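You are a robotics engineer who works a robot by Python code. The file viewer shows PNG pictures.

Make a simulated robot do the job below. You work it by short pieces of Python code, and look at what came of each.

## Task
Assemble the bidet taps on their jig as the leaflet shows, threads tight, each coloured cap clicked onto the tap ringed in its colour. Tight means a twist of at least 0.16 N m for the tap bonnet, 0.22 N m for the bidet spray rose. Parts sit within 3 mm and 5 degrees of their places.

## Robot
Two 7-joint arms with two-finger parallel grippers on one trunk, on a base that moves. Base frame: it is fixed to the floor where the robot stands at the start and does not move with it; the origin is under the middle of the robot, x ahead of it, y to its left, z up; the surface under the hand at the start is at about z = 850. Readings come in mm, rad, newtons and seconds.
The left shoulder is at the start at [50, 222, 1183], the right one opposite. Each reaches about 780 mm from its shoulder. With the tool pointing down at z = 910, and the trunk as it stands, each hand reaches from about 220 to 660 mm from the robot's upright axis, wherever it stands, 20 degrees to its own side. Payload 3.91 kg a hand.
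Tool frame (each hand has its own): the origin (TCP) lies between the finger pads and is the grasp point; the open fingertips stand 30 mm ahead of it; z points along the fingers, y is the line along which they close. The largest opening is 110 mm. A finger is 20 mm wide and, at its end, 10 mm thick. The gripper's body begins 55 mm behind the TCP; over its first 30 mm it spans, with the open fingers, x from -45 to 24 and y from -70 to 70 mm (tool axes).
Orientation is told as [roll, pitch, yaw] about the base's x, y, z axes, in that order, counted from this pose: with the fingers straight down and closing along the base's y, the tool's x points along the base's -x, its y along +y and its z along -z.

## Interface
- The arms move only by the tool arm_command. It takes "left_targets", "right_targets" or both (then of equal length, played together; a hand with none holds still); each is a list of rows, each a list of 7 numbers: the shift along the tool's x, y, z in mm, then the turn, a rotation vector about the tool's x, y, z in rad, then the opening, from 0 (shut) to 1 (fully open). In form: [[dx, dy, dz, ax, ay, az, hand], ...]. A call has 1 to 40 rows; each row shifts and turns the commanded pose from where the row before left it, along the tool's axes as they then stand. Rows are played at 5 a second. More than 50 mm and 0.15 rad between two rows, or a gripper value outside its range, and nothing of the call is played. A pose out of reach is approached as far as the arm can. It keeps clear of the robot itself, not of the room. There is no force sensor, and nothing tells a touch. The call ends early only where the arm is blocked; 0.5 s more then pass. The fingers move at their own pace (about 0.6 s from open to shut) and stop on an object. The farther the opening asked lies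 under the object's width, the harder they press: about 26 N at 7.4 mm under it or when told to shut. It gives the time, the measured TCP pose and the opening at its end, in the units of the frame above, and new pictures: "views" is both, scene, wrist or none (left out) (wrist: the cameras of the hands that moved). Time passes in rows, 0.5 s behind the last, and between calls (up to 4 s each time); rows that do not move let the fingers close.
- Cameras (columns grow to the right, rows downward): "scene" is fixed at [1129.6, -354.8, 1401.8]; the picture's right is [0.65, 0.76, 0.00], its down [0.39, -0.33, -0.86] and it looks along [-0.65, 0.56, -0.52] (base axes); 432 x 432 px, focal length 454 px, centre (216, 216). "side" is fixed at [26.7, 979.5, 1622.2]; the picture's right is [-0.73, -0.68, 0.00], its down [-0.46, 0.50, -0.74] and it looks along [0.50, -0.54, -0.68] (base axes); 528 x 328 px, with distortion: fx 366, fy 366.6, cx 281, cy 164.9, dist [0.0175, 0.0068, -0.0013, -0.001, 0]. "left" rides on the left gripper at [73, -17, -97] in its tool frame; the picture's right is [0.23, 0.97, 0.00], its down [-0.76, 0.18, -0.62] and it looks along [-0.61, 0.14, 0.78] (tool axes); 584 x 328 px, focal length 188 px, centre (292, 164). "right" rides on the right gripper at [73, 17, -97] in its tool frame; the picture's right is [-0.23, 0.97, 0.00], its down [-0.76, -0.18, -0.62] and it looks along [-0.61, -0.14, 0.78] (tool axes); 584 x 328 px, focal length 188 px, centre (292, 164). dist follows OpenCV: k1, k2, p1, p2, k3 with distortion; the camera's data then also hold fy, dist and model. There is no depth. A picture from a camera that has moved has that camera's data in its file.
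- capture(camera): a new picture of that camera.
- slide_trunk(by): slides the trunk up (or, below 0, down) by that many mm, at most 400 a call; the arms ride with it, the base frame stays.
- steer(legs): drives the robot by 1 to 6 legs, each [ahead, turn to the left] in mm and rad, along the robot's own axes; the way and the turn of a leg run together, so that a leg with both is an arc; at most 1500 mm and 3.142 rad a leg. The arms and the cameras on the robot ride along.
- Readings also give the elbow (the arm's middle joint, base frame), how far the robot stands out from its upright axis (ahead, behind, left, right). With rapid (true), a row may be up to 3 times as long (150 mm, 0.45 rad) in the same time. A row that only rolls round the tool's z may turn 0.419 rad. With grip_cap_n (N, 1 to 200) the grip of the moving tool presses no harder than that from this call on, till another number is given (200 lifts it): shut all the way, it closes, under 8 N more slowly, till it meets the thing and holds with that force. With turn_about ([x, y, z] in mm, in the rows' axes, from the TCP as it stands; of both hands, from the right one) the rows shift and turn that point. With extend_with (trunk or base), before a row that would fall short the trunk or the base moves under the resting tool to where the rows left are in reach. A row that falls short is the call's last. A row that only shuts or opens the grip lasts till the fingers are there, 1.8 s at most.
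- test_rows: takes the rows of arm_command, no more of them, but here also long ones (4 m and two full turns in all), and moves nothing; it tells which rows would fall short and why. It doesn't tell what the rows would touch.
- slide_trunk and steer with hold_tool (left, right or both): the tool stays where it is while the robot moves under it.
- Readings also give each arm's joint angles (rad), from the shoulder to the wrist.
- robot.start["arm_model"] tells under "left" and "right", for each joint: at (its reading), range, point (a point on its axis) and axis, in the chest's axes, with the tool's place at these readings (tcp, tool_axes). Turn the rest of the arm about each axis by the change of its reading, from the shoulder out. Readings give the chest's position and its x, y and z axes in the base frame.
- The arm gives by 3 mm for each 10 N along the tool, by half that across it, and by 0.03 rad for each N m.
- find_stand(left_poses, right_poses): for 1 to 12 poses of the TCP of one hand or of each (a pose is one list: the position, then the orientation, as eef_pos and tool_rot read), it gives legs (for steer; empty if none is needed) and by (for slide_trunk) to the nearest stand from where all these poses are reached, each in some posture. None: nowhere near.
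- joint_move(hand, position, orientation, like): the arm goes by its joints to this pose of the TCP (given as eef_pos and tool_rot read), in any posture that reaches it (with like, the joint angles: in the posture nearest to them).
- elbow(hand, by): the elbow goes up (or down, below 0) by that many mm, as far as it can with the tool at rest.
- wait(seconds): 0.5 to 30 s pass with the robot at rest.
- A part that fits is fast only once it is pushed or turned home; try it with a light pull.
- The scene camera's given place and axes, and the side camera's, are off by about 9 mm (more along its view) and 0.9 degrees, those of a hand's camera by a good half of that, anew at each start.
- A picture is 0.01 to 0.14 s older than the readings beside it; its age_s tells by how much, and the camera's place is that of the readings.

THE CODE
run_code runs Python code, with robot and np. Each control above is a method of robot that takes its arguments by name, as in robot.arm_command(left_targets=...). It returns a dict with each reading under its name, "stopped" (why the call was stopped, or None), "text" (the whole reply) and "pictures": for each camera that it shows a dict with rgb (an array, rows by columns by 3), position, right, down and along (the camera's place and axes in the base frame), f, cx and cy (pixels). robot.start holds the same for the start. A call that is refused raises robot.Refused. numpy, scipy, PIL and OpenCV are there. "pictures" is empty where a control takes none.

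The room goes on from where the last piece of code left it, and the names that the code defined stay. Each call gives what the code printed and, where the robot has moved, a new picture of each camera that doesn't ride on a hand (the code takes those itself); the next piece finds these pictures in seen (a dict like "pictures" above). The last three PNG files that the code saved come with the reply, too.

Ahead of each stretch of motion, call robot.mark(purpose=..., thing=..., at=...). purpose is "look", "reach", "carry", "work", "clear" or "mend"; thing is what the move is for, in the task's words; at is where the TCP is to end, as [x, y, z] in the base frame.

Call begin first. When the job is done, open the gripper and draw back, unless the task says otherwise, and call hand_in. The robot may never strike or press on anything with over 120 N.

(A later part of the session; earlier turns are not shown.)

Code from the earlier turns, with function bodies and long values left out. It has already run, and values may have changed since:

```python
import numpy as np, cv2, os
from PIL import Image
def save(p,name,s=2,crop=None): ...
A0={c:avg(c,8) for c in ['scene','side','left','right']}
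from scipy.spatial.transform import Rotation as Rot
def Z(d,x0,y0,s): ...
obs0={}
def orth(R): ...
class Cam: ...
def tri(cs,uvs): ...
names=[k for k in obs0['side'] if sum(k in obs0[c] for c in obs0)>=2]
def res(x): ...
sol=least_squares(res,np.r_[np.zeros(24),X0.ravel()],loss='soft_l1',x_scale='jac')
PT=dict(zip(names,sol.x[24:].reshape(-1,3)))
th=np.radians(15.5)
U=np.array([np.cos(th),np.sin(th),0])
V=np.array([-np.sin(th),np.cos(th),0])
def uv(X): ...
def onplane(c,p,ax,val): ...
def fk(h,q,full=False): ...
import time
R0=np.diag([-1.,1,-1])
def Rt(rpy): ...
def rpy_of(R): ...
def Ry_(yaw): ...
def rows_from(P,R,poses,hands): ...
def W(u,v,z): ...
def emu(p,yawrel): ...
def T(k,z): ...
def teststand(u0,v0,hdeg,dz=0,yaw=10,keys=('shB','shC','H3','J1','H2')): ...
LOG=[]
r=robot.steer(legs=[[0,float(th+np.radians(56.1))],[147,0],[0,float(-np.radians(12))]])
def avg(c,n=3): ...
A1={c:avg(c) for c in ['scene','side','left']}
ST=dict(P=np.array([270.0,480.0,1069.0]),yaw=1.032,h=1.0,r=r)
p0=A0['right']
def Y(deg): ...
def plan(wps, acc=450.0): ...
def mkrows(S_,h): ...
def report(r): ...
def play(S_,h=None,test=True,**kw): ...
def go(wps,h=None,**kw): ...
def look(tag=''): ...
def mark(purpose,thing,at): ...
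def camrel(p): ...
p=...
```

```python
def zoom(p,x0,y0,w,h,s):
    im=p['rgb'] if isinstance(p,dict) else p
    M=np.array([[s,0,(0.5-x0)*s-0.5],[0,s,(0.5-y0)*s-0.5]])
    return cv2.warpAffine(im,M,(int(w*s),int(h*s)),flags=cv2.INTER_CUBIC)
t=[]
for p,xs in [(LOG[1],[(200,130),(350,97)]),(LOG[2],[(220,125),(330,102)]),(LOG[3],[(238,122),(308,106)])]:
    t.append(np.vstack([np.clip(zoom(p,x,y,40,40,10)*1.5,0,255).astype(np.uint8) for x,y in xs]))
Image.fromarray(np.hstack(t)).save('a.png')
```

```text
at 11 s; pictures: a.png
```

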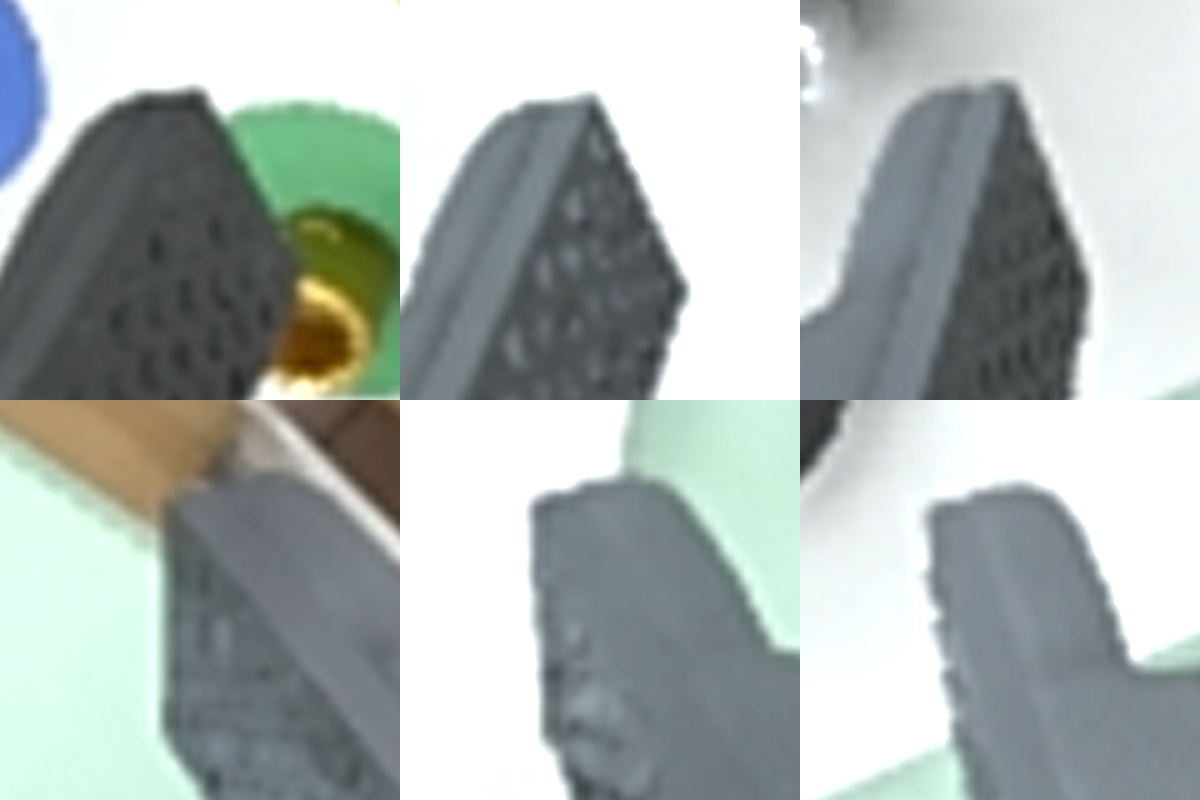

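```python
from scipy.ndimage import map_coordinates, gaussian_filter1d
X={}
def xy(k): return uv(PT[k])[:2].copy()
# all world values are kept in bench axes (u,v,z)
RW=np.array([U,V,[0,0,1.]])  # base -> bench
def tobench(c): return Cam(c.p,RW@c.C,RW@c.R)
X['tray']=np.array([522.,851,-361,181.7,0,857.4]); X['jig']=np.array([467.,625.4,222.4,501.3,0,862.6]); X['ringr']=np.array([36.])
KIND=dict(W='washer',J1='jumper',J2='jumper',J3='jumper',S1='spindle',S2='spindle',S3='spindle',boA='bonnet',boB='bonnet',boC='bonnet',shA='shroud',shB='shroud',shC='shroud',cB='cap',cR='cap',cG='cap',rose='rose',bB='body',bG='body',bR='body',fl='stub',H1='handle',H2='handle',H3='handle')
for k in KIND: X['p:'+k]=xy(k)
PROF={'washer':([13.5,5,6],lambda a:[(a[0],0),(a[0],a[1])],lambda a:[]),
'jumper':([8.3,3.5,3,28],lambda a:[(a[0],0),(a[0],a[1]-.5),(a[2],a[1]),(a[2],a[3]-1),(a[2]-1,a[3])],lambda a:[]),
'spindle':([8.5,22,5.5,58,4,73,2.8,82],lambda a:[(a[0],0),(a[0],a[1]),(a[2],a[1]),(a[2],a[3]),(a[4],a[3]),(a[4],a[5]),(a[6],a[5]),(a[6],a[7]-.7),(a[6]-.7,a[7])],lambda a:[]),
'bonnet':([18,18,10,30,6],lambda a:[(a[0],0),(a[0],a[1]),(a[2],a[3])],lambda a:[(a[4],a[3])]),
'shroud':([28,24,22,21,19,14,60,6],lambda a:[(a[0],0),(a[0],2),(a[1],10),(a[2],22),(a[3],40),(a[4],a[6]-9),(a[5],a[6]-2.5),(a[7]+2,a[6])],lambda a:[]),
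'cap':([8.5,7,5,9.5],lambda a:[(a[0],0),(a[0],a[1]),(a[2],a[3])],lambda a:[]),
'rose':([18,12,14,14.5],lambda a:[(a[0],0),(a[0],a[1]),(a[2],a[3])],lambda a:[]),
'body':([13.5,6,12.5,27,9.5],lambda a:[(a[0],0),(a[0],a[1]),(a[2],a[1]),(a[2],a[3])],lambda a:[]),
'stub':([14,5,4.5,19],lambda a:[(a[0],0),(a[0],a[1]),(a[2],a[1]),(a[2],a[3]-1),(a[2]-1,a[3])],lambda a:[]),
'handle':([27,14.4],lambda a:[(a[0],0),(a[0],a[1])],lambda a:[])}
for k in PROF: X['k:'+k]=np.array(PROF[k][0],float)
def basez(k,X): return X['jig'][5] if KIND[k] in('body','stub') else X['tray'][5]
Rn=orth(np.array([[-0.2276,0.9738,0],[-0.7620,-0.1781,-0.6226],[-0.6063,-0.1417,0.7825]]).T)
X['he']=np.array([73,17,-97,0,0,0.]); X['fing']=np.array([10.,30,0])
def rv(v): return cv2.Rodrigues(np.asarray(v,float))[0]
VIEWS={}
def toolpose(vn,X):
    t=X['c:'+vn]; return t[:3],rv(t[3:])@VIEWS[vn]['Rc']
def getcam(vn,X=X):
    v=VIEWS[vn]
    if v['hand']:
        P_,R_=toolpose(vn,X); return Cam(v['p'],P_+R_@X['he'][:3],R_@Rn@rv(X['he'][3:]))
    d=X['c:'+vn];c=v['c0']; return Cam(v['p'],c.C+c.R@d[:3],c.R@rv(d[3:]))
def readings(p):
    r=p['r'];Rc=RW@Ry_(p['cmdyaw']);e=RW@np.array(r['right_eef_pos']);Re=RW@Rt(r['right_tool_rot'])
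    ch=np.array(r['chest position']); Rch=orth(np.array(r['chest axes']).T)
    f,Rf=fk('right',r['right_joint angles']); f=RW@(ch+Rch@f);Rf=RW@Rch@Rf
    c=tobench(Cam(p)); Rk=c.R@Rn.T; k=c.C-Rc@np.array([72.7,16.8,-97.5])
    rr=[Rot.from_matrix(a@Rc.T).as_rotvec() for a in (Re,Rf,Rk)]
    return Rc,np.array([e,f,k]),np.array(rr)
def addview(vn,p,hand,gone=(),init=None):
    v=dict(p=p,hand=hand,gone=set(gone),img=p['rgbf'].astype(np.float32)*(110/np.median(p['rgbf'])) if False else p['rgbf'].astype(np.float32))
    if hand:
        v['Rc'],pp,rr=readings(p); v['meas']=np.r_[pp.mean(0),rr.mean(0)]; X['c:'+vn]=v['meas'].copy(); v['w']=p['r']['right_width']
    else:
        v['c0']=tobench(Cam(p)); X['c:'+vn]=np.zeros(6) if init is None else init.copy()
    VIEWS[vn]=v
addview('scene',A0['scene'],False,init=sol.x[0:6]);addview('side',A0['side'],False,init=sol.x[6:12]);addview('left',A0['left'],False,init=sol.x[12:18])
for i,p in enumerate(LOG): addview('r%d'%i,p,True)
FC=[(109.8,-1,1,(220.3,138.8)),(109.8,-1,-1,(230.0,157.3)),(109.8,1,1,(366.3,107.3)),(109.8,1,-1,(366.3,130.2)),(76.8,-1,1,(239.6,134.2)),(76.8,-1,-1,(248.9,154.2)),(76.8,1,1,(343.0,112.0)),(76.8,1,-1,(344.2,135.5)),(45.1,-1,1,(259.3,130.1)),(45.1,-1,-1,(267.0,151.5)),(45.1,1,1,(320.7,116.9))]
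def toolcam(X=X): return Cam(LOG[0],X['he'][:3],Rn@rv(X['he'][3:]))
def fres(X):
    a=X['fing'];P_=np.array([[sx*a[0],sy*(w/2+a[2]),a[1]] for w,sy,sx,_ in FC])
    return ((toolcam(X).proj(P_)-np.array([f[3] for f in FC]))/0.35).ravel()
def solve(groups,free,it=4,X=X,cov=False):
    # groups: (keys,func,robust scale or None,weight)
    idx={};n=0
    for k in free: idx[k]=n;n+=len(X[k])
    for _ in range(it):
        H=np.eye(n)*1e-6;g=np.zeros(n)
        for keys,f,rb,wt in groups:
            ks=[k for k in keys if k in idx]
            if not ks: continue
            r0=f(X)
            if len(r0)==0: continue
            J=[];I=[]
            for k in ks:
                for j in range(len(X[k])):
                    o=X[k][j];X[k][j]=o+1e-5;J.append((f(X)-r0)/1e-5);X[k][j]=o;I.append(idx[k]+j)
            J=np.array(J);w=wt*(np.ones(len(r0)) if rb is None else 1/(1+(r0/rb)**2))
            H[np.ix_(I,I)]+=(J*w)@J.T;g[I]+=(J*w)@r0
        d=-np.linalg.solve(H,g)
        for k in free: X[k]+=d[idx[k]:idx[k]+len(X[k])]
    if cov:
        s=np.sqrt(np.diag(np.linalg.inv(H))); return {k:s[idx[k]:idx[k]+len(X[k])] for k in free}
def prior(k,m,s): m=np.array(m,float).copy();s=np.array(s,float); return ([k],lambda X:(X[k]-m)/s,None,1)
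PRI=[(['he','fing'],fres,2,1),prior('he',[73,17,-97,0,0,0],[3.5]*3+[.006]*3),prior('fing',[10,30,0],[.5,.5,.5])]
solve(PRI,['he','fing']);print(X['he'][:3],np.degrees(X['he'][3:]),X['fing'],fres(X)*.35)
# point start: hand-picked points
obs0['r0']=obs0['right']
obs0['r1']=Z(dict(tNL=(273,163),tFL=(258,401),jNR=(336,128),jNL=(643,290),jFL=(565,387),jFR=(310,287),bB=(353,282),bR=(549,362),boA=(155,219),shA=(62,319),S1=(113,408),rose=(221,361),fl=(496,252)),0,0,2)
obs0['r2']=Z(dict(boA=(632,141),boB=(381,282),boC=(256,271),shA=(561,323),shC=(36,298),H1=(338,175),H2=(137,147),H3=(263,353),bB=(889,90),bG=(1063,80),jFR=(769,172),cB=(459,143),W=(363,363),rose=(658,338),cG=(556,375)),0,0,2)
obs0['r3']=Z(dict(W=(594,206),H3=(425,247),J3=(555,112),S3=(852,141),J1=(1010,103),J2=(721,7),tFR=(381,396)),0,0,2)
for k in names: X['q:'+k]=uv(PT[k])
G=list(PRI)
for vn in VIEWS:
    ks=[k for k in obs0[vn] if k in names]
    G.append((['c:'+vn,'he']+['q:'+k for k in ks],(lambda vn,ks:lambda X:((getcam(vn,X).proj(np.array([X['q:'+k] for k in ks]))-np.array([obs0[vn][k] for k in ks]))/.4).ravel())(vn,ks),2,1))
def campri(vn):
    v=VIEWS[vn]
    if v['hand']: return prior('c:'+vn,v['meas'],[.8]*3+[.0013]*3)
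    return prior('c:'+vn,np.zeros(6),np.array([6,6,9,.01,.01,.01])*(.55 if vn=='left' else 1))
G+=[campri(vn) for vn in VIEWS]
for g in [['tNL','tFL','tNR'],['jNL','jFL','jFR','jNR','rB','rG','rR'],['bB','bG','bR'],['boA','boB','boC'],['shA','shB','shC'],['S1','S2','S3'],['J1','J2','J3'],['H1','H2','H3'],['cB','cR','cG']]:
    G.append((['q:'+k for k in g],(lambda g:lambda X:np.diff([X['q:'+k][2] for k in g])/.2)(g),None,1))
sd=solve(G,['he','fing']+['c:'+v for v in VIEWS]+['q:'+k for k in names],6,cov=True)
print(X['he'][:3],np.degrees(X['he'][3:]),X['fing'],sd['he'][:3],np.degrees(sd['he'][3:]))
for vn in VIEWS:
    d=X['c:'+vn]-(VIEWS[vn]['meas'] if VIEWS[vn]['hand'] else 0); print(vn,d[:3],np.degrees(d[3:]))
print({k:np.round(X['q:'+k],1).tolist() for k in names})
```

```text
[ 70.54  16.11 -97.14] [0.01 0.11 0.04] [ 9.57 30.    0.75] [-0.32 -0.21  0.42  0.44  0.32 -0.22 -0.04  0.69  0.12  0.14 -0.06 -0.1  -0.28  0.21  0.08 -0.26 -0.02  0.04  0.06 -1.   -0.17  0.08]
[ 71.02  16.52 -97.33] [-0.17 -0.01  0.06] [ 9.59 29.9   0.85] [0.49 0.26 0.84] [0.11 0.09 0.07]
scene [ 3.54  3.51 16.96] [-0.3   0.01  0.33]
side [ 3.13  1.08 -7.76] [ 0.42 -0.08 -0.08]
left [ 2.42 -2.1   5.44] [ 0.4   0.34 -0.09]
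r0 [-0.44 -0.04  0.43] [-0.03  0.02  0.  ]
r1 [ 0.3  -0.19  0.24] [ 0.01  0.03 -0.02]
r2 [-0.01 -0.06 -0.27] [ 0.01 -0.03  0.03]
r3 [ 0.22  0.01 -0.11] [-0.01  0.   -0.02]
{'tNL': [520.8, 183.6, 855.7], 'tFL': [849.7, 185.4, 855.7], 'tNR': [523.9, -357.3, 855.6], 'jNL': [466.9, 502.8, 861.2], 'jFL': [625.1, 503.1, 861.3], 'jFR': [624.8, 224.5, 861.3], 'jNR': [466.2, 225.4, 861.3], 'rB': [575.3, 269.4, 861.4], 'rG': [575.8, 364.5, 861.5], 'rR': [575.9, 459.7, 861.5], 'bB': [574.6, 268.4, 888.6], 'bG': [574.9, 363.7, 888.6], 'bR': [575.4, 458.5, 888.6], 'stub': [495.7, 368.2, 880.2], 'fl': [497.3, 364.3, 867.0], 'boA': [594.6, 123.5, 885.9], 'boB': [686.6, -72.4, 885.9], 'boC': [672.5, -166.3, 885.9], 'shA': [713.1, 70.1, 915.0], 'shB': [565.6, -296.8, 915.0], 'shC': [670.5, -310.3, 915.1], 'H1': [609.2, -79.9, 870.3], 'H2': [584.4, -204.7, 870.4], 'H3': [771.6, -229.9, 870.4], 'S1': [786.2, 113.7, 939.0], 'S2': [786.9, 24.3, 938.9], 'S3': [786.9, -65.3, 938.9], 'J1': [827.8, 13.8, 884.3], 'J2': [749.6, -74.1, 884.3], 'J3': [749.8, -137.9, 884.3], 'W': [796.7, -145.0, 861.8], 'cB': [594.0, 8.8, 864.7], 'cR': [817.6, 105.8, 864.7], 'cG': [820.6, 51.8, 864.7], 'rose': [770.1, 154.8, 869.7]}
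at 11 s; pictures: none, as the robot has not moved
```

```python
for k in KIND: X['p:'+k]=X['q:'+k][:2].copy()
X['tray']=np.array([522.,850.3,-358,184.3,0.004,855.7]); X['jig']=np.array([466.5,625,225,503,0,861.3])
for c in 'BGR': X['ring'+c]=X['q:r'+c][:2].copy()
X['bias']=np.array([0.])
def rectpts(a,e,t):
    cu,cv=(a[0]+a[1])/2,(a[2]+a[3])/2
    if e<2: pu=np.full_like(t,a[e]);pv=a[2]+(a[3]-a[2])*t
    else: pv=np.full_like(t,a[e]);pu=a[0]+(a[1]-a[0])*t
    du,dv=pu-cu,pv-cv;c,s=np.cos(a[4]),np.sin(a[4])
    return np.stack([cu+c*du-s*dv,cv+s*du+c*dv,np.full_like(t,a[5])],1)
def circ(c,r,z,ph): return np.stack([c[0]+r*np.cos(ph),c[1]+r*np.sin(ph),np.zeros_like(ph)+z],-1)
PH=np.linspace(0,2*np.pi,96,endpoint=False)
SS=4
def hulls(cam,c,z0,prof,tilt=None):
    rings=[cam.proj(circ(c,r,z0+z,PH)) for r,z in prof]
    ok=all(((circ(c,r,z0+z,PH[::12])-cam.C)@cam.R[:,2]).min()>15 for r,z in prof)
    return rings,ok
def fillp(m,pts,val=1): cv2.fillConvexPoly(m,np.round((pts*SS-.5)*16).astype(np.int32),val,shift=4)
def partmask(cam,rings,shape):
    m=np.zeros((shape[0]*SS,shape[1]*SS),np.uint8)
    for a,b in zip(rings[:-1],rings[1:]):
        h=cv2.convexHull(np.vstack([a,b]).astype(np.float32))[:,0]
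        if np.abs(h).max()<5000: fillp(m,h)
    return m
def gripmask(v):
    m=np.zeros((328*SS,584*SS),np.uint8)
    if v['hand']:
        cv2.fillPoly(m,[(np.array([[0,328],[95,278],[138,219],[455,172],[510,228],[584,290],[584,328]])*SS).astype(np.int32)],1)
        tc=toolcam();w=v['w']/2+.3
        for s in(-1,1):
            for (t,z0,z1,hw) in[(12,31,5,11),(18,10,-48,11),(28,-42,-58,14)]:
                b=np.array([[x,s*y,z] for x in(-hw,hw) for y in(w,w+t) for z in(z0,z1)])
                fillp(m,cv2.convexHull(tc.proj(b).astype(np.float32))[:,0])
        m=cv2.dilate(m,np.ones((9,9),np.uint8))
    return m
def mlook(m,p):
    i=np.floor(p*SS).astype(int);ok=(i[:,0]>=0)&(i[:,1]>=0)&(i[:,0]<m.shape[1])&(i[:,1]<m.shape[0])
    o=np.ones(len(p),m.dtype);o[ok]=m[i[ok,1],i[ok,0]];return o
def findedge(img,p,n,R,minstep=12):
    ts=np.arange(-R-1.5,R+1.51,.25);q=p[:,None]+n[:,None]*ts[None,:,None]
    tn=np.stack([-n[:,1],n[:,0]],1)[:,None]
    pr=0
    for o in(-.5,.5):
        qq=q+o*tn; pr=pr+np.stack([map_coordinates(img[...,c],[qq[...,1]-.5,qq[...,0]-.5],order=1,mode='nearest') for c in range(3)],-1)/2
    g=np.linalg.norm(gaussian_filter1d(pr,2.2,axis=1,order=1),axis=2)*4
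    sc=g*np.exp(-.5*(ts/(R*1.0))**2); pk=np.zeros_like(g,bool);pk[:,1:-1]=(g[:,1:-1]>=g[:,:-2])&(g[:,1:-1]>g[:,2:]);pk[:,np.abs(ts)>R]=False
    sc[~pk]=0;i=sc.argmax(1);ar=np.arange(len(p));ii=np.clip(i,1,len(ts)-2)
    a,b,c=g[ar,ii-1],g[ar,ii],g[ar,ii+1];d=ts[ii]+.25*(a-c)/(2*(a-2*b+c)-1e-9)
    return d,(sc[ar,i]>0)&(b>minstep)
def silh(cam,c,z0,prof,shape,step=1.2):
    rings,ok=hulls(cam,c,z0,prof)
    if not ok: return None
    allp=np.vstack(rings)
    if allp[:,0].max()<0 or allp[:,1].max()<0 or allp[:,0].min()>shape[1] or allp[:,1].min()>shape[0]: return None
    m=partmask(cam,rings,shape);S_=[]
    for i in range(len(prof)-1):
        pts=np.vstack([rings[i],rings[i+1]]);hi=cv2.convexHull(pts.astype(np.float32),returnPoints=False)[:,0];cen=pts.mean(0);acc=0
        for a,b in zip(hi,np.roll(hi,-1)):
            d=pts[b]-pts[a];L=np.linalg.norm(d)
            if L<1e-6 or L>600: continue
            n=np.array([d[1],-d[0]])/L
            if n@(pts[a]-cen)<0:n=-n
            while acc<L:
                t=acc/L;S_.append((i+a//96,PH[a%96],i+b//96,PH[b%96],t,*(pts[a]+d*t),*n));acc+=step
            acc-=L
    if not S_: return None
    S_=np.array(S_);p=S_[:,5:7];n=S_[:,7:9]
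    keep=(mlook(m,p+n*.5)==0)&(mlook(m,p+n*1.8)==0);S_=S_[keep]
    _,ui=np.unique(np.round(S_[:,5:7]/step*1.3),axis=0,return_index=True)
    return S_[ui],m
def silpts(cam,S_,c,z0,prof):
    pr=np.array(prof,float);i=S_[:,0].astype(int);j=S_[:,2].astype(int);t=S_[:,4:5]
    return cam.proj(circ(c,pr[i,0],z0+pr[i,1],S_[:,1]))*(1-t)+t*cam.proj(circ(c,pr[j,0],z0+pr[j,1],S_[:,3]))
ZOFF={}  # parts placed on the jig: height of their foot above the jig top is X['z:'+k]
def foot(k,X): return X['jig'][5]+X['z:'+k][0] if 'z:'+k in X and k in CUR else basez(k,X)
def prof_of(k,X): return PROF[KIND[k]][1](X['k:'+KIND[k]])
def viewgroups(vn,R=2.,skip=('handle',)):
    v=VIEWS[vn];cam=getcam(vn);img=v['img'];shape=img.shape[:2];G=[];dbg=[]
    occ=gripmask(v) if v['hand'] else np.zeros((shape[0]*SS,shape[1]*SS),np.uint8)
    if 'extra' in v: occ=occ|v['extra']
    items=[]
    for k in KIND:
        if k in v['gone']: continue
        s=silh(cam,X['p:'+k],basez(k,X),prof_of(k,X),shape)
        if s is not None: items.append((np.linalg.norm(X['p:'+k]-cam.C[:2]),k,s))
    items.sort(key=lambda a:a[0]);ck=['c:'+vn,'he'] if v['hand'] else ['c:'+vn]
    def good(p,n,occ): 
        return (mlook(occ,p)==0)&(mlook(occ,p+n*2)==0)&(mlook(occ,p-n*1.5)==0)&(p[:,0]>3)&(p[:,1]>3)&(p[:,0]<shape[1]-3)&(p[:,1]<shape[0]-3)
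    allm=occ.copy()
    for _,k,(S_,m) in items: allm|=m
    for _,k,(S_,m) in items:
        S_=S_[good(S_[:,5:7],S_[:,7:9],occ)];occ=occ|m
        if KIND[k] in skip or len(S_)<5 or k in v.get('nofit',()): continue
        p=S_[:,5:7];n=S_[:,7:9];d,ok=findedge(img,p,n,R);S_=S_[ok];e=(p+n*d[:,None])[ok];n=n[ok]
        if len(S_)<5: continue
        f=(lambda k,S_,e,n:lambda X:(((silpts(getcam(vn,X),S_,X['p:'+k],basez(k,X),prof_of(k,X))-e)*n).sum(1)+X['bias'][0])/.25)(k,S_,e,n)
        G.append((ck+['p:'+k,'k:'+KIND[k],'bias','jig' if KIND[k] in('body','stub') else 'tray'],f,1.5,(.12 if KIND[k] in('shroud','rose') else .3)));dbg.append((k,e,f))
    def curve(name,keys,fn,t,wt):
        P3=fn(X,t);vis=(P3-cam.C)@cam.R[:,2]>30;t=t[vis]
        if len(t)<3:return
        p=cam.proj(fn(X,t));d=cam.proj(fn(X,t+1e-4))-p;n=np.stack([d[:,1],-d[:,0]],1)/np.linalg.norm(d,axis=1)[:,None]
        _,ui=np.unique(np.round(p/1.5),axis=0,return_index=True);ui=ui[good(p[ui],n[ui],allm)]
        if len(ui)<3:return
        t,p,n=t[ui],p[ui],n[ui];dd,ok=findedge(img,p,n,R,6);t=t[ok];e=(p+n*dd[:,None])[ok];n=n[ok]
        if len(t)<3:return
        f=lambda X:((getcam(vn,X).proj(fn(X,t))-e)*n).sum(1)/.25
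        G.append((ck+keys,f,1.5,wt));dbg.append((name,e,f))
    for nm in('tray','jig'):
        a=X[nm]
        for e in range(4):
            inside=[cam.C[0]>a[0]+3,cam.C[0]<a[1]-3,cam.C[1]>a[2]+3,cam.C[1]<a[3]-3][e]
            if inside: curve(nm+str(e),[nm],(lambda nm,e:lambda X,t:rectpts(X[nm],e,t))(nm,e),np.linspace(.02,.98,300),.1)
    for c in 'BGR': curve('ring'+c,['ring'+c,'ringr','jig'],(lambda c:lambda X,t:circ(X['ring'+c],X['ringr'][0],X['jig'][5],t))(c),np.linspace(0,2*np.pi,240),.3)
    v['dbg']=dbg;return G
def overlay(vn,x0,y0,w,h,s,rings=True):
    v=VIEWS[vn];im=zoom(v['p'],x0,y0,w,h,s);cam=getcam(vn)
    for k,e,f in v['dbg']:
        r_=np.abs(f(X))
        for q,a in zip(e,r_): cv2.circle(im,tuple(np.round((q-[x0,y0])*s-.5).astype(int)),1,(0,255,0) if a<1.5 else (255,0,255),-1)
    return im
m=np.zeros((328*SS,584*SS),np.uint8)
for poly in ([[0,328],[0,130],[120,120],[190,108],[218,108],[218,150],[180,200],[365,222],[350,160],[362,142],[405,168],[440,225],[510,300],[510,328]],): cv2.fillPoly(m,[(np.array(poly)*SS).astype(np.int32)],1)
VIEWS['left']['extra']=m
KP=[prior('k:'+k,PROF[k][0],[2.5]*len(PROF[k][0])) for k in PROF]+[prior('bias',[0],[.2])]
def anchors(): return [prior(k,X[k],[5]*len(X[k])) for k in X if k[:2]=='p:' or k[:4]=='ring']+[prior(k,X[k],[5,5,5,5,.02,5]) for k in('tray','jig')]
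WORLD=['tray','jig','ringr','ringB','ringG','ringR','bias']+['p:'+k for k in KIND if KIND[k]!='handle']+['k:'+k for k in PROF if k!='handle']
def bundle(vns,Rs=(2.5,1.5,1.2),world=WORLD):
    for R in Rs:
        G=PRI+KP+anchors()+[campri(v) for v in vns]
        for vn in vns: G=G+viewgroups(vn,R)
        sd=solve(G,['he','fing']+world+['c:'+v for v in vns],3,cov=True)
    return sd
t0=time.time();sd=bundle(list(VIEWS),(3,2.5,1.5,1.2));print(time.time()-t0)
def summary():
    print('he',X['he'][:3],np.degrees(X['he'][3:]),X['fing'],sd['he'][:3],np.degrees(sd['he'][3:]))
    for k in WORLD: print(k,X[k],end='; ')
    print()
summary()
for vn in VIEWS:
    d=X['c:'+vn]-(VIEWS[vn]['meas'] if VIEWS[vn]['hand'] else 0); print(vn,d[:3],np.degrees(d[3:]),np.median(np.abs(np.concatenate([f(X) for _,_,f in VIEWS[vn]['dbg']])))*.25)
Image.fromarray(np.vstack([overlay('r2',0,0,584,215,3),overlay('r3',0,0,584,205,3)])).save('a.png')
Image.fromarray(overlay('scene',60,140,340,292,4)).save('b.png')
```

```text
11.975014925003052
he [ 71.13  16.72 -97.49] [-0.18 -0.08  0.11] [ 9.6  29.92  0.91] [0.38 0.18 0.77] [0.05 0.06 0.06]
tray [ 521.74  851.13 -355.12  183.76    0.    857.71]; jig [467.81 625.26 224.84 502.32  -0.   863.7 ]; ringr [36.68]; ringB [576.06 268.86]; ringG [576.43 363.91]; ringR [576.84 459.04]; bias [-0.15]; p:W [ 797.06 -145.  ]; p:J1 [828.53  13.7 ]; p:J2 [749.66 -73.19]; p:J3 [ 749.58 -137.35]; p:S1 [786.31 114.73]; p:S2 [786.58  24.72]; p:S3 [786.97 -65.35]; p:boA [595.21 123.87]; p:boB [686.59 -72.  ]; p:boC [ 672.75 -166.09]; p:shA [713.52  69.48]; p:shB [ 566.1  -295.77]; p:shC [ 669.85 -310.13]; p:cB [593.5    9.12]; p:cR [818.12 105.94]; p:cG [821.03  51.58]; p:rose [771.13 154.32]; p:bB [576.08 268.76]; p:bG [576.33 363.92]; p:bR [576.77 458.98]; p:fl [498.17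 364.21]; k:washer [15.82  4.91  6.  ]; k:jumper [ 9.59  4.71  3.92 26.57]; k:spindle [ 9.78 25.4   5.83 60.86  3.66 75.07  2.59 81.94]; k:bonnet [18.6  19.48 11.72 28.62  6.  ]; k:shroud [29.56 23.71 23.02 23.1  22.46 18.93 57.17  6.  ]; k:cap [9.34 9.56 5.   9.5 ]; k:rose [18.94 13.64 14.   14.5 ]; k:body [13.36  6.51 13.01 22.68  9.5 ]; k:stub [16.18  5.7   5.18 20.29]; 
scene [ 3.05  3.73 17.59] [-0.23  0.07  0.39] 0.1196921643632526
side [ 0.01 -2.05 -6.87] [ 0.34  0.04 -0.11] 0.10435901131036876
left [-0.96 -1.07  5.8 ] [0.47 0.63 0.  ] 0.11045109472290277
r0 [-0.5   0.25  0.49] [ 0.04 -0.01  0.02] 0.11277975757514
r1 [ 0.04 -0.52  0.5 ] [ 0.   -0.02  0.04] 0.12344530572109405
r2 [ 0.22 -0.   -0.36] [ 0.04 -0.   -0.07] 0.10582581309143003
r3 [ 0.22  0.23 -0.41] [-0.06  0.04 -0.01] 0.06674940256357752
at 11 s; pictures: a.png, b.png
```

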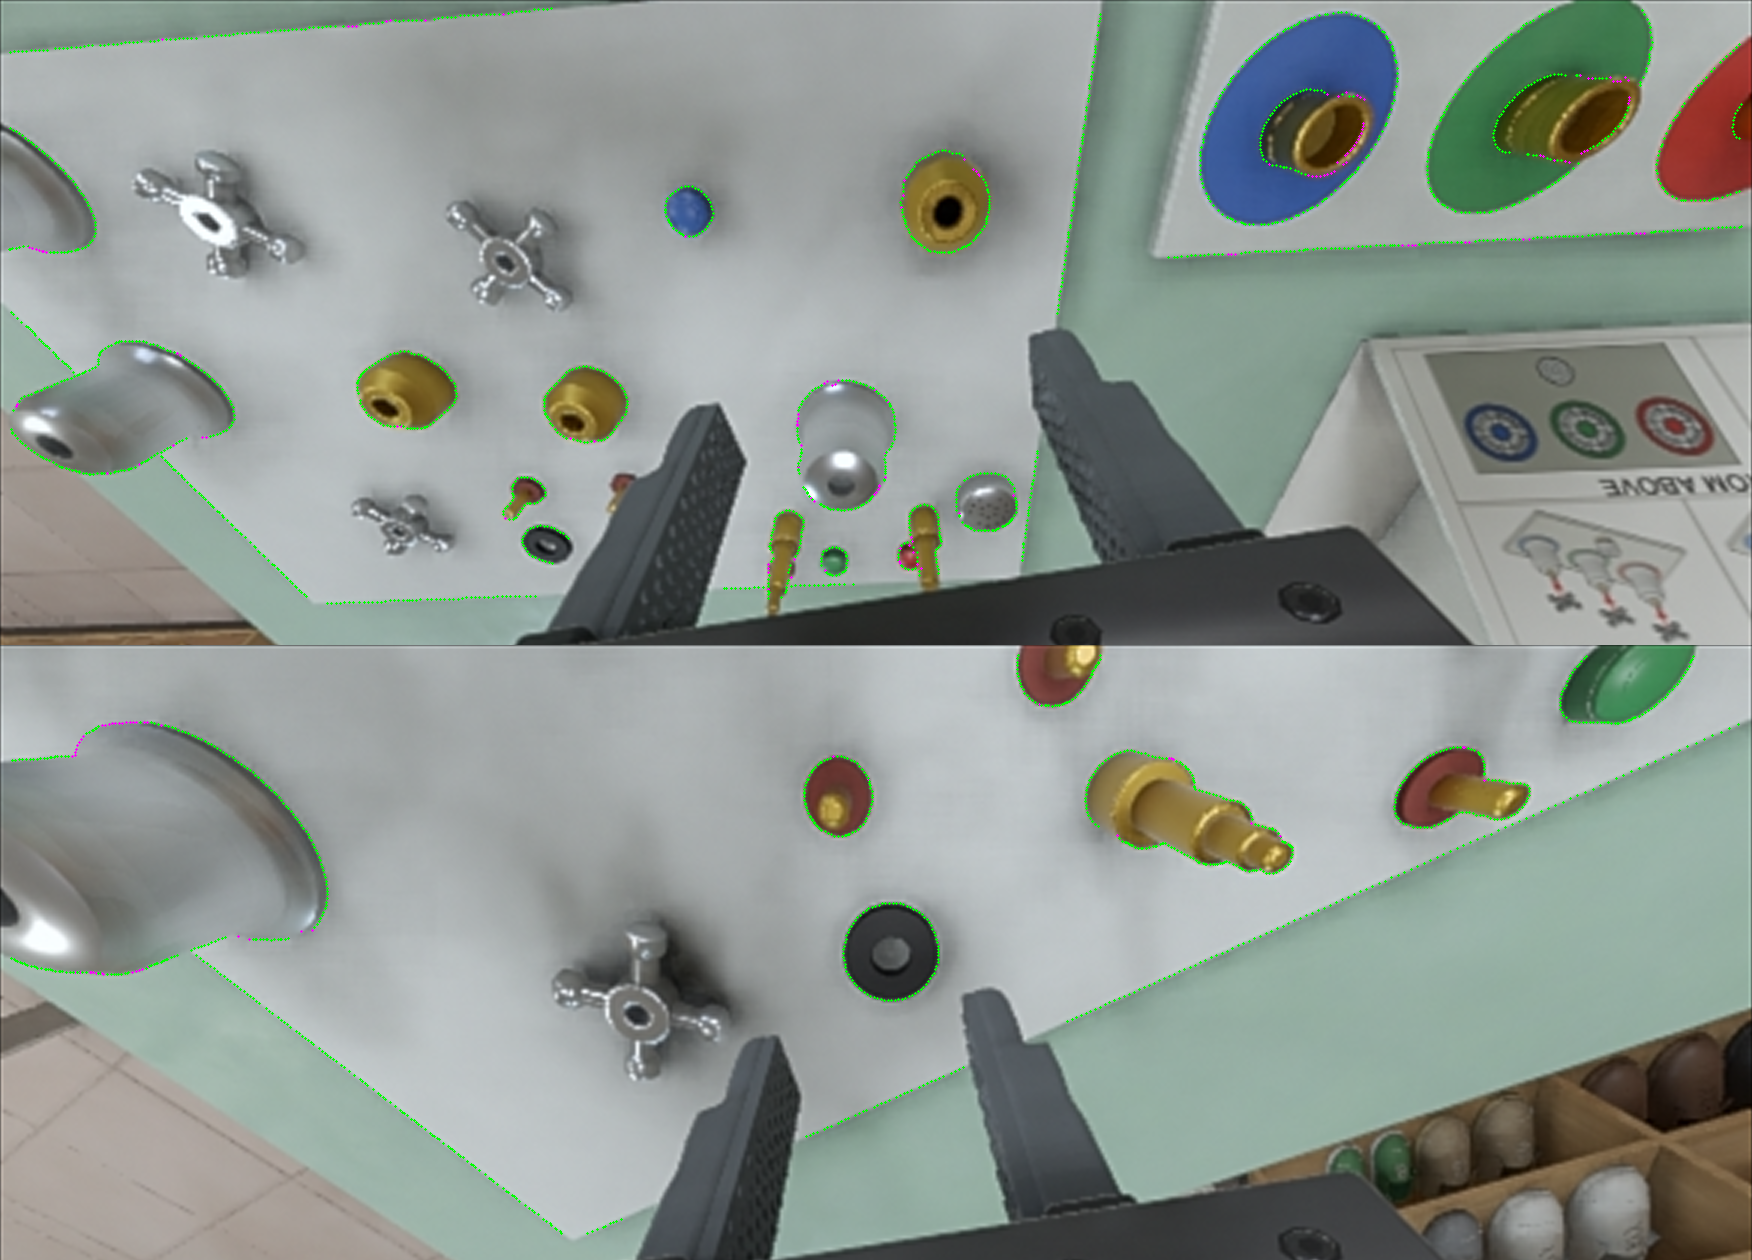

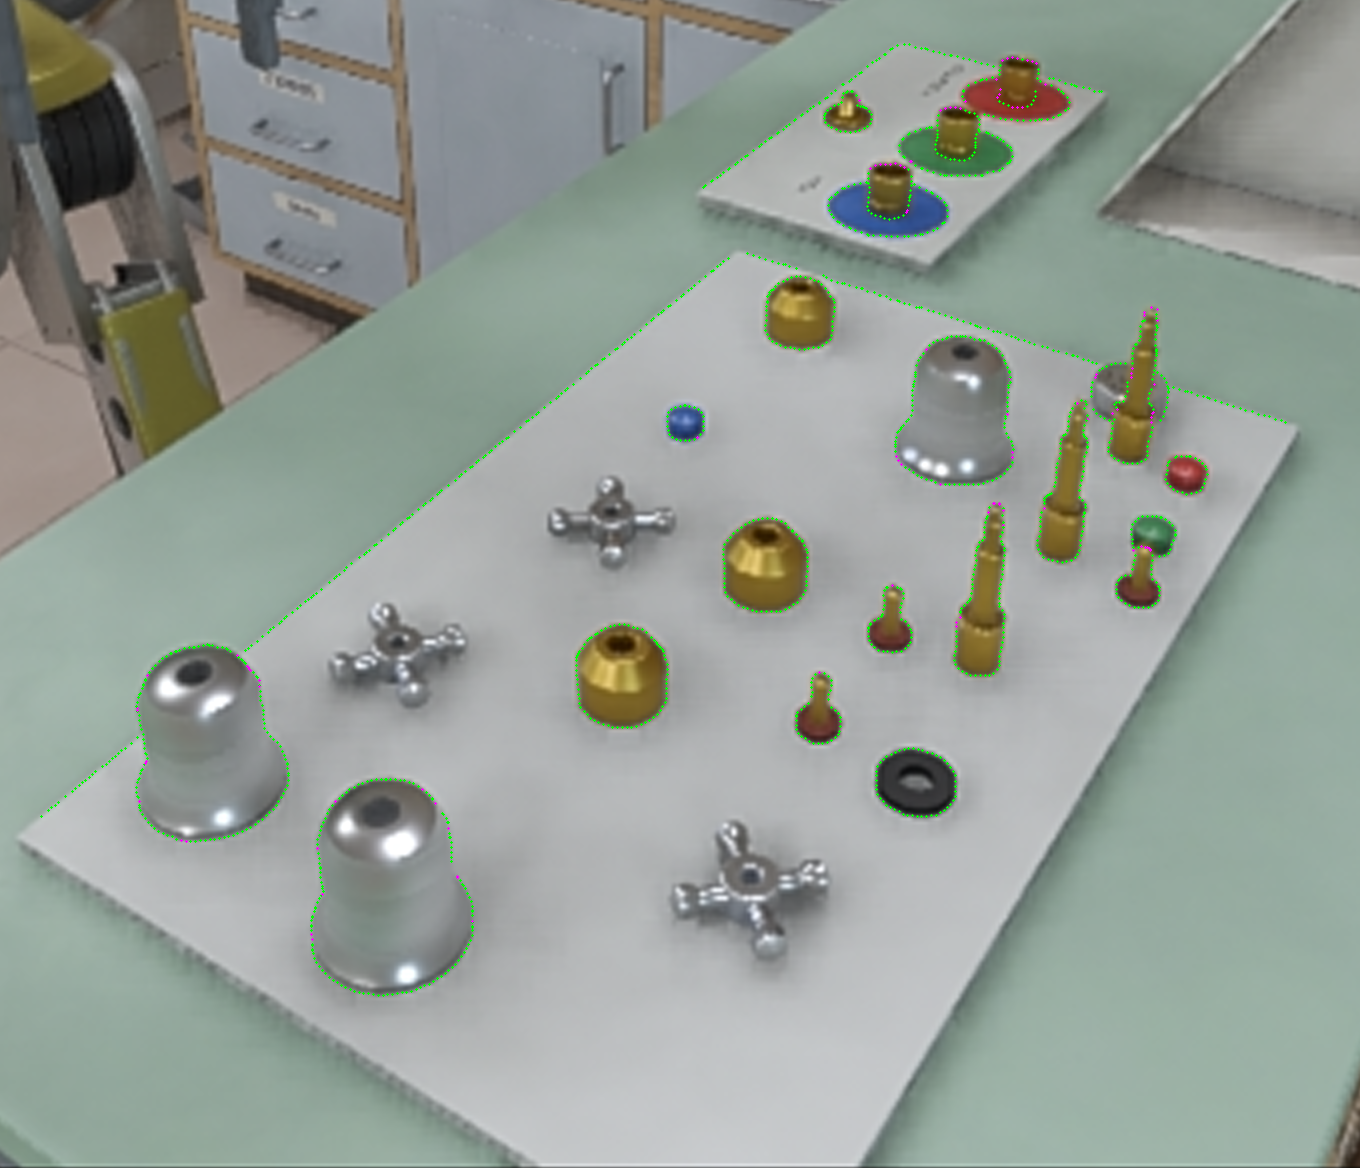

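```python
_fe=findedge
def findedge(img,p,n,R,minstep=12,chroma=False):
    if chroma:
        m=img.mean(2,keepdims=True); img=(img-m)*1.5+m*.25
    return _fe(img,p,n,R,minstep)
import inspect
CH={'body'}
_vg=viewgroups
def viewgroups(vn,R=2.,skip=('handle',)):
    global findedge
    G=_vg(vn,R,skip+tuple(CH)); d1=VIEWS[vn]['dbg']
    fe=findedge; findedge=lambda img,p,n,R,minstep=12:fe(img,p,n,R,8,True)
    try:
        G2=_vg(vn,R,tuple(k for k in PROF if k not in CH)); d2=VIEWS[vn]['dbg']
    finally: findedge=fe
    sel=[i for i,d in enumerate(d2) if d[0] in KIND]
    VIEWS[vn]['dbg']=d1+[d2[i] for i in sel]
    return G+[G2[i] for i in sel]
X['k:body'][3]=26;X['k:body'][2]=12.7
for k in PROF: KP[list(PROF).index(k)]=prior('k:'+k,X['k:'+k],[2.5]*len(X['k:'+k]))
sd=bundle(list(VIEWS),(1.5,1.2,1.2));summary();print(sd['tray'],sd['jig'])
def tcperr(vn):
    p=VIEWS[vn]['p'];t=X['c:'+vn];return t[:3]-RW@p['cmdP'],np.degrees(t[3:])
for vn in VIEWS:
    if VIEWS[vn]['hand']: print(vn,*tcperr(vn))
Image.fromarray(np.hstack([overlay('r2',410,10,150,60,7),overlay('r3',270,75,55,60,7)])).save('a.png')
```

```text
he [ 71.1   16.71 -97.5 ] [-0.17 -0.08  0.11] [ 9.6  29.91  0.91] [0.38 0.18 0.77] [0.05 0.06 0.06]
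tray [ 521.72  851.22 -355.29  183.82    0.    857.61]; jig [467.68 625.22 224.9  502.31  -0.   863.67]; ringr [36.67]; ringB [576.03 268.87]; ringG [576.4  363.89]; ringR [576.8 459. ]; bias [-0.19]; p:W [ 797.13 -145.05]; p:J1 [828.57  13.7 ]; p:J2 [749.7  -73.23]; p:J3 [ 749.63 -137.41]; p:S1 [786.31 114.75]; p:S2 [786.6   24.73]; p:S3 [787.   -65.43]; p:boA [595.23 123.89]; p:boB [686.59 -72.01]; p:boC [ 672.78 -166.13]; p:shA [713.48  69.55]; p:shB [ 566.13 -295.88]; p:shC [ 669.93 -310.31]; p:cB [593.46   9.14]; p:cR [818.12 105.97]; p:cG [821.04  51.65]; p:rose [771.09 154.36]; p:bB [576.1  268.89]; p:bG [576.4  363.89]; p:bR [576.67 458.59]; p:fl [498.16 364.24]; k:washer [15.87  5.    6.  ]; k:jumper [ 9.63  4.81  3.96 26.64]; k:spindle [ 9.81 25.63  5.87 61.06  3.66 75.61  2.6  82.17]; k:bonnet [18.69 19.53 11.88 28.6   6.  ]; k:shroud [29.63 23.58 23.07 23.16 22.6  19.26 56.94  6.  ]; k:cap [9.41 9.59 5.   9.5 ]; k:rose [19.02 13.78 14.   14.5 ]; k:body [13.08  9.04 13.36 25.23  9.5 ]; k:stub [16.29  5.72  5.44 20.74]; 
[0.5  0.71 0.75 0.45 0.   0.96] [0.73 0.62 0.47 0.75 0.   0.96]
r0 [-0.06 -0.23  0.97] [ 0.02 -0.02  0.01]
r1 [-1.02 -0.8   1.34] [ 0.03 -0.03  0.06]
r2 [ 1.37 -1.29  3.25] [-0.26  0.12  0.12]
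r3 [ 0.23 -2.57 -1.  ] [-0.02  0.15  0.01]
at 11 s; pictures: a.png
```

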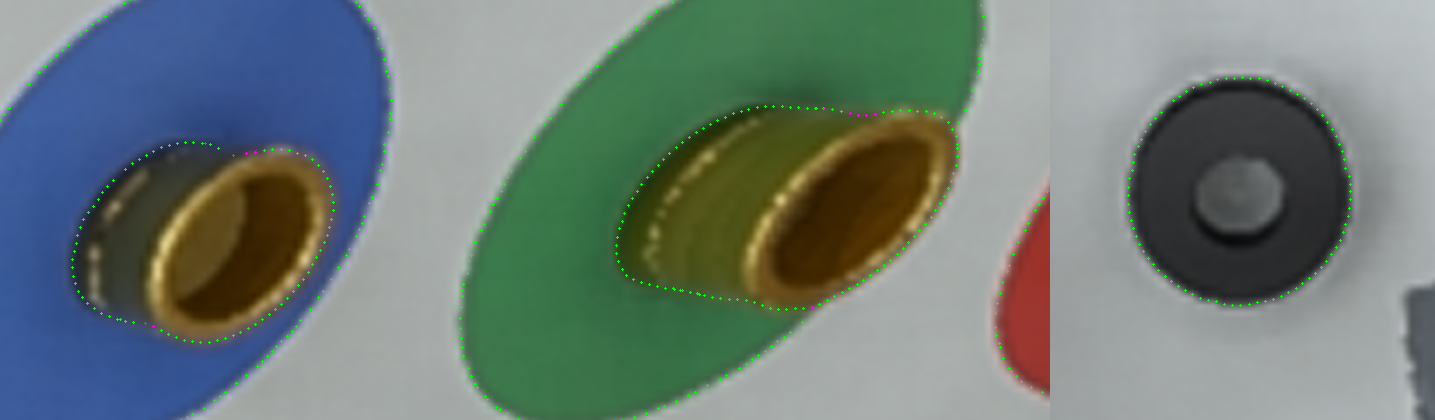

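```python
GONE=set()
def locate(tag='',held=None,Rs=(3,1.5,1.2),extra=None,nofit=()):
    p=look(tag);vn='r%d'%(len(LOG)-1);addview(vn,p,True,gone=GONE);VIEWS[vn]['nofit']=set(nofit)
    if extra is not None: VIEWS[vn]['extra']=extra(vn)
    for R in Rs: s=solve([campri(vn)]+viewgroups(vn,R),['c:'+vn],3,cov=True)
    e,a=tcperr(vn);ST['err']=e;ST['vn']=vn
    print(vn,tag,'tcp',X['c:'+vn][:3],'err',e,'tilt',a,'vs read',X['c:'+vn][:3]-VIEWS[vn]['meas'][:3],'sd',s['c:'+vn][:3],'res',round(np.median(np.abs(np.concatenate([f(X) for _,_,f in VIEWS[vn]['dbg']])))*.25,2),[d[0] for d in VIEWS[vn]['dbg']])
    return vn
ST['err']=tcperr('r3')[0]
def C_(u,v,z,err=None):  # command that should bring the true TCP to (u,v,z)
    e=ST['err'] if err is None else err; return RW.T@(np.array([u,v,z])-e)
zt=X['tray'][5]
go([(C_(*X['p:W'],zt+30+7),ST['yaw'],100,0)])
vn=locate('W low'); save(LOG[-1],'a.png',4,(200,60,400,200))
```

```text
t 12.6 cmd [ 796.9  -142.48  895.61] -15.0 err(uvz) [-1.83 -1.02  1.29] rot [-0.12  0.11 -0.04] w 45.2 q [1.061, 1.414, -1.34, 0.848, 1.695, -1.318, 0.435] chest z 1186.3 
r4 W low tcp [ 796.4  -143.57  896.91] err [-0.49 -1.09  1.29] tilt [-0.1   0.14  0.01] vs read [ 0.66  0.03 -0.67] sd [0.03 0.02 0.03] res 0.11 ['J3', 'J2', 'S3', 'W', 'J1', 'shC', 'tray1', 'tray2']
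at 13 s; pictures: scene, side, a.png
```

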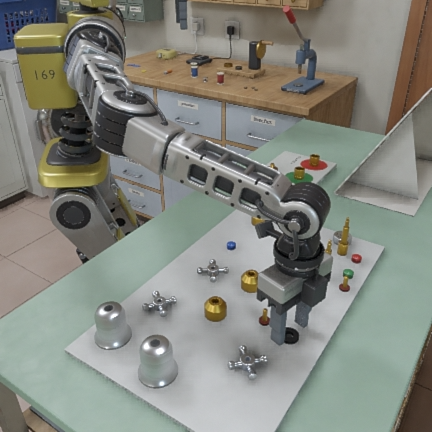

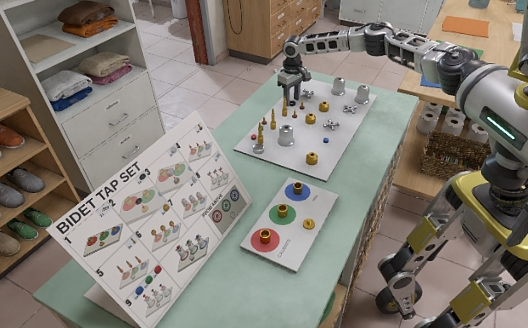

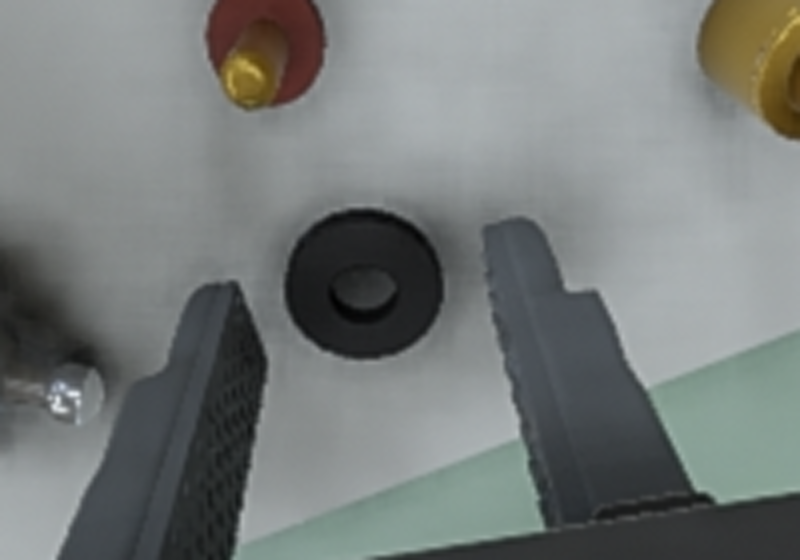

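```python
def grip(w,n=1,**kw):
    s=np.r_[ST['P'],ST['yaw']]; return play([s]*n,w/110,test=False,**kw)
go([(C_(*X['p:W'],zt+30+.6),ST['yaw'],40,0)])
vn=locate('W down')
d=X['c:'+vn][:3]-np.r_[X['p:W'],zt+30.6]; print(d)
if abs(d[2])<1.2 and np.hypot(*d[:2])<2:
    grip(0,grip_cap_n=20); GONE.add('W')
    vn=locate('W gripped')
save(LOG[-1],'a.png',4,(200,60,400,200))
```

```text
t 13.4 cmd [ 797.62 -143.96  886.92] -15.0 err(uvz) [ 0.09 -0.47  0.38] rot [-0.12  0.11 -0.04] w 45.2 q [1.042, 1.395, -1.342, 0.817, 1.71, -1.299, 0.415] chest z 1186.3 
r5 W down tcp [ 797.65 -144.7   888.13] err [ 0.03 -0.74  1.21] tilt [-0.01  0.13 -0.04] vs read [ 0.34  0.02 -0.29] sd [0.02 0.02 0.03] res 0.11 ['J3', 'J2', 'S3', 'W', 'J1', 'shC', 'tray1', 'tray2']
[ 0.52  0.35 -0.08]
t 14.3 cmd [ 797.62 -143.96  886.92] -15.0 err(uvz) [-0.01 -0.45  0.48] rot [-0.12  0.11 -0.04] w 30.7 q [1.042, 1.395, -1.342, 0.819, 1.709, -1.299, 0.417] chest z 1186.3 
r6 W gripped tcp [ 797.54 -144.6   888.1 ] err [-0.08 -0.64  1.18] tilt [-0.05  0.13 -0.03] vs read [ 0.29 -0.08 -0.34] sd [0.03 0.02 0.03] res 0.12 ['J3', 'J2', 'S3', 'J1', 'shC', 'tray1', 'tray2']
at 14 s; pictures: scene, side, a.png
```

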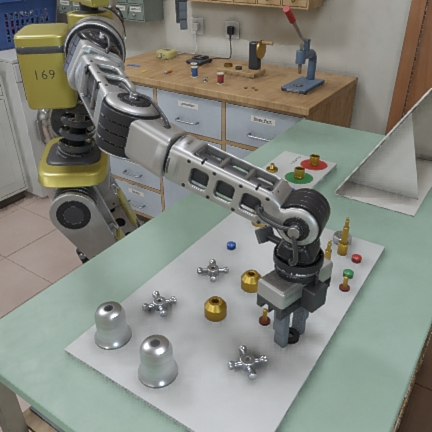

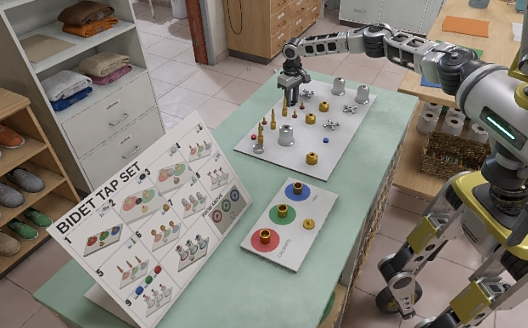

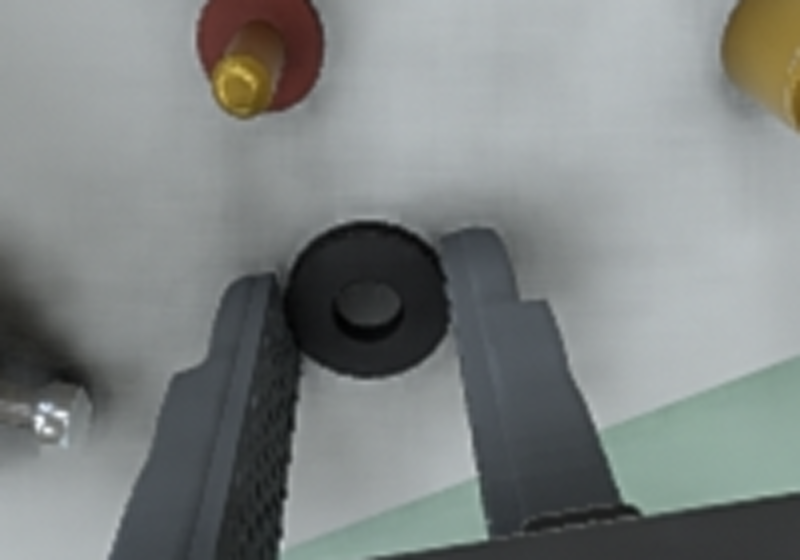

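```python
def upcam():
    t=toolcam(); return Cam(t.p,R0@t.C,R0@t.R)
HELD={}
def fitheld(vn,kind,z0,c0=(0,0),freez=False,Rs=(3,1.5,1.2),sel=None):
    v=VIEWS[vn];cam=upcam();prof=PROF[kind][1](X['k:'+kind]);Y_={'c':np.array(c0,float),'z':np.array([z0])}
    occ=gripmask(v)
    for R in Rs:
        S_,m=silh(cam,Y_['c'],Y_['z'][0],prof,(328,584),.8);p=S_[:,5:7];n=S_[:,7:9]
        k=(mlook(occ,p)==0)&(mlook(occ,p+n)==0)
        if sel is not None: k&=sel(S_)
        S_,p,n=S_[k],p[k],n[k];d,ok=findedge(v['img'],p,n,R);S_=S_[ok];e=(p+n*d[:,None])[ok];n=n[ok]
        f=lambda Y_:(((silpts(cam,S_,Y_['c'],Y_['z'][0],prof)-e)*n).sum(1)+X['bias'][0])/.25
        s=solve([(['c','z'],f,1.5,.3),prior('c',[c0[0],0],[5,1.])],['c','z'] if freez else ['c'],3,X=Y_,cov=True)
    v['dbg']=v.get('dbg',[])+[('held',e,lambda _:f(Y_))]
    print('held',kind,Y_['c'],Y_['z'],'sd',s,'n',len(e),'res',round(np.median(np.abs(f(Y_)))*.25,2))
    HELD.update(kind=kind,c=Y_['c'].copy(),z=Y_['z'][0]); return Y_
def heldmask(vn):
    rings,_=hulls(upcam(),HELD['c'],HELD['z'],PROF[HELD['kind']][1](X['k:'+HELD['kind']]))
    return cv2.dilate(partmask(None,rings,(328,584)),np.ones((13,13),np.uint8))
def heldworld(vn,dz=0):
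    P_,R_=toolpose(vn,X); return P_+R_@R0@np.r_[HELD['c'],HELD['z']+dz]
fitheld(vn,'washer',zt-X['c:'+vn][2])
zj=X['jig'][5]
def B_(u,v,z): return RW.T@np.array([u,v,z],float)
def up(z): return np.r_[ST['P'][:2],z]
tgt=C_(*X['p:fl'],zj+21+7+30.5)
mark('carry','rubber washer onto the spray stub',B_(*X['p:fl'],zj+36))
go([(up(1005),ST['yaw'],180,35),(np.r_[tgt[:2],1005],Y(30),230,45),(tgt,Y(30),110,0)])
vn=locate('stub hover',extra=heldmask); fitheld(vn,'washer',HELD['z'],HELD['c'])
print(heldworld(vn),X['p:fl'])
Image.fromarray(overlay(vn,100,0,400,210,4)).save('a.png')
```

```text
held washer [0.03 0.03] [-30.48] sd {'c': array([0.05, 0.07])} n 104 res 0.08
t 19.3 cmd [498.24 364.88 920.99] 30.0 err(uvz) [-2.83  0.31 -0.39] rot [-0.04  0.12  0.16] w 30.7 q [1.274, 0.518, -1.403, 1.604, 1.318, -1.595, 1.295] chest z 1183.0 
r7 stub hover tcp [496.46 364.82 921.57] err [-1.79 -0.06  0.57] tilt [-0.02  0.21  0.24] vs read [ 0.35 -0.11  1.13] sd [0.07 0.06 0.07] res 0.18 ['fl', 'boA', 'rose', 'shA', 'S1', 'cR', 'cG', 'J1', 'tray1', 'jig1', 'jig2', 'jig3', 'ringB', 'ringG', 'bG', 'bB']
held washer [-0.1   0.08] [-30.48] sd {'c': array([0.05, 0.07])} n 103 res 0.08
[496.21 364.82 891.09] [498.16 364.24]
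at 19 s; pictures: scene, side, a.png
```

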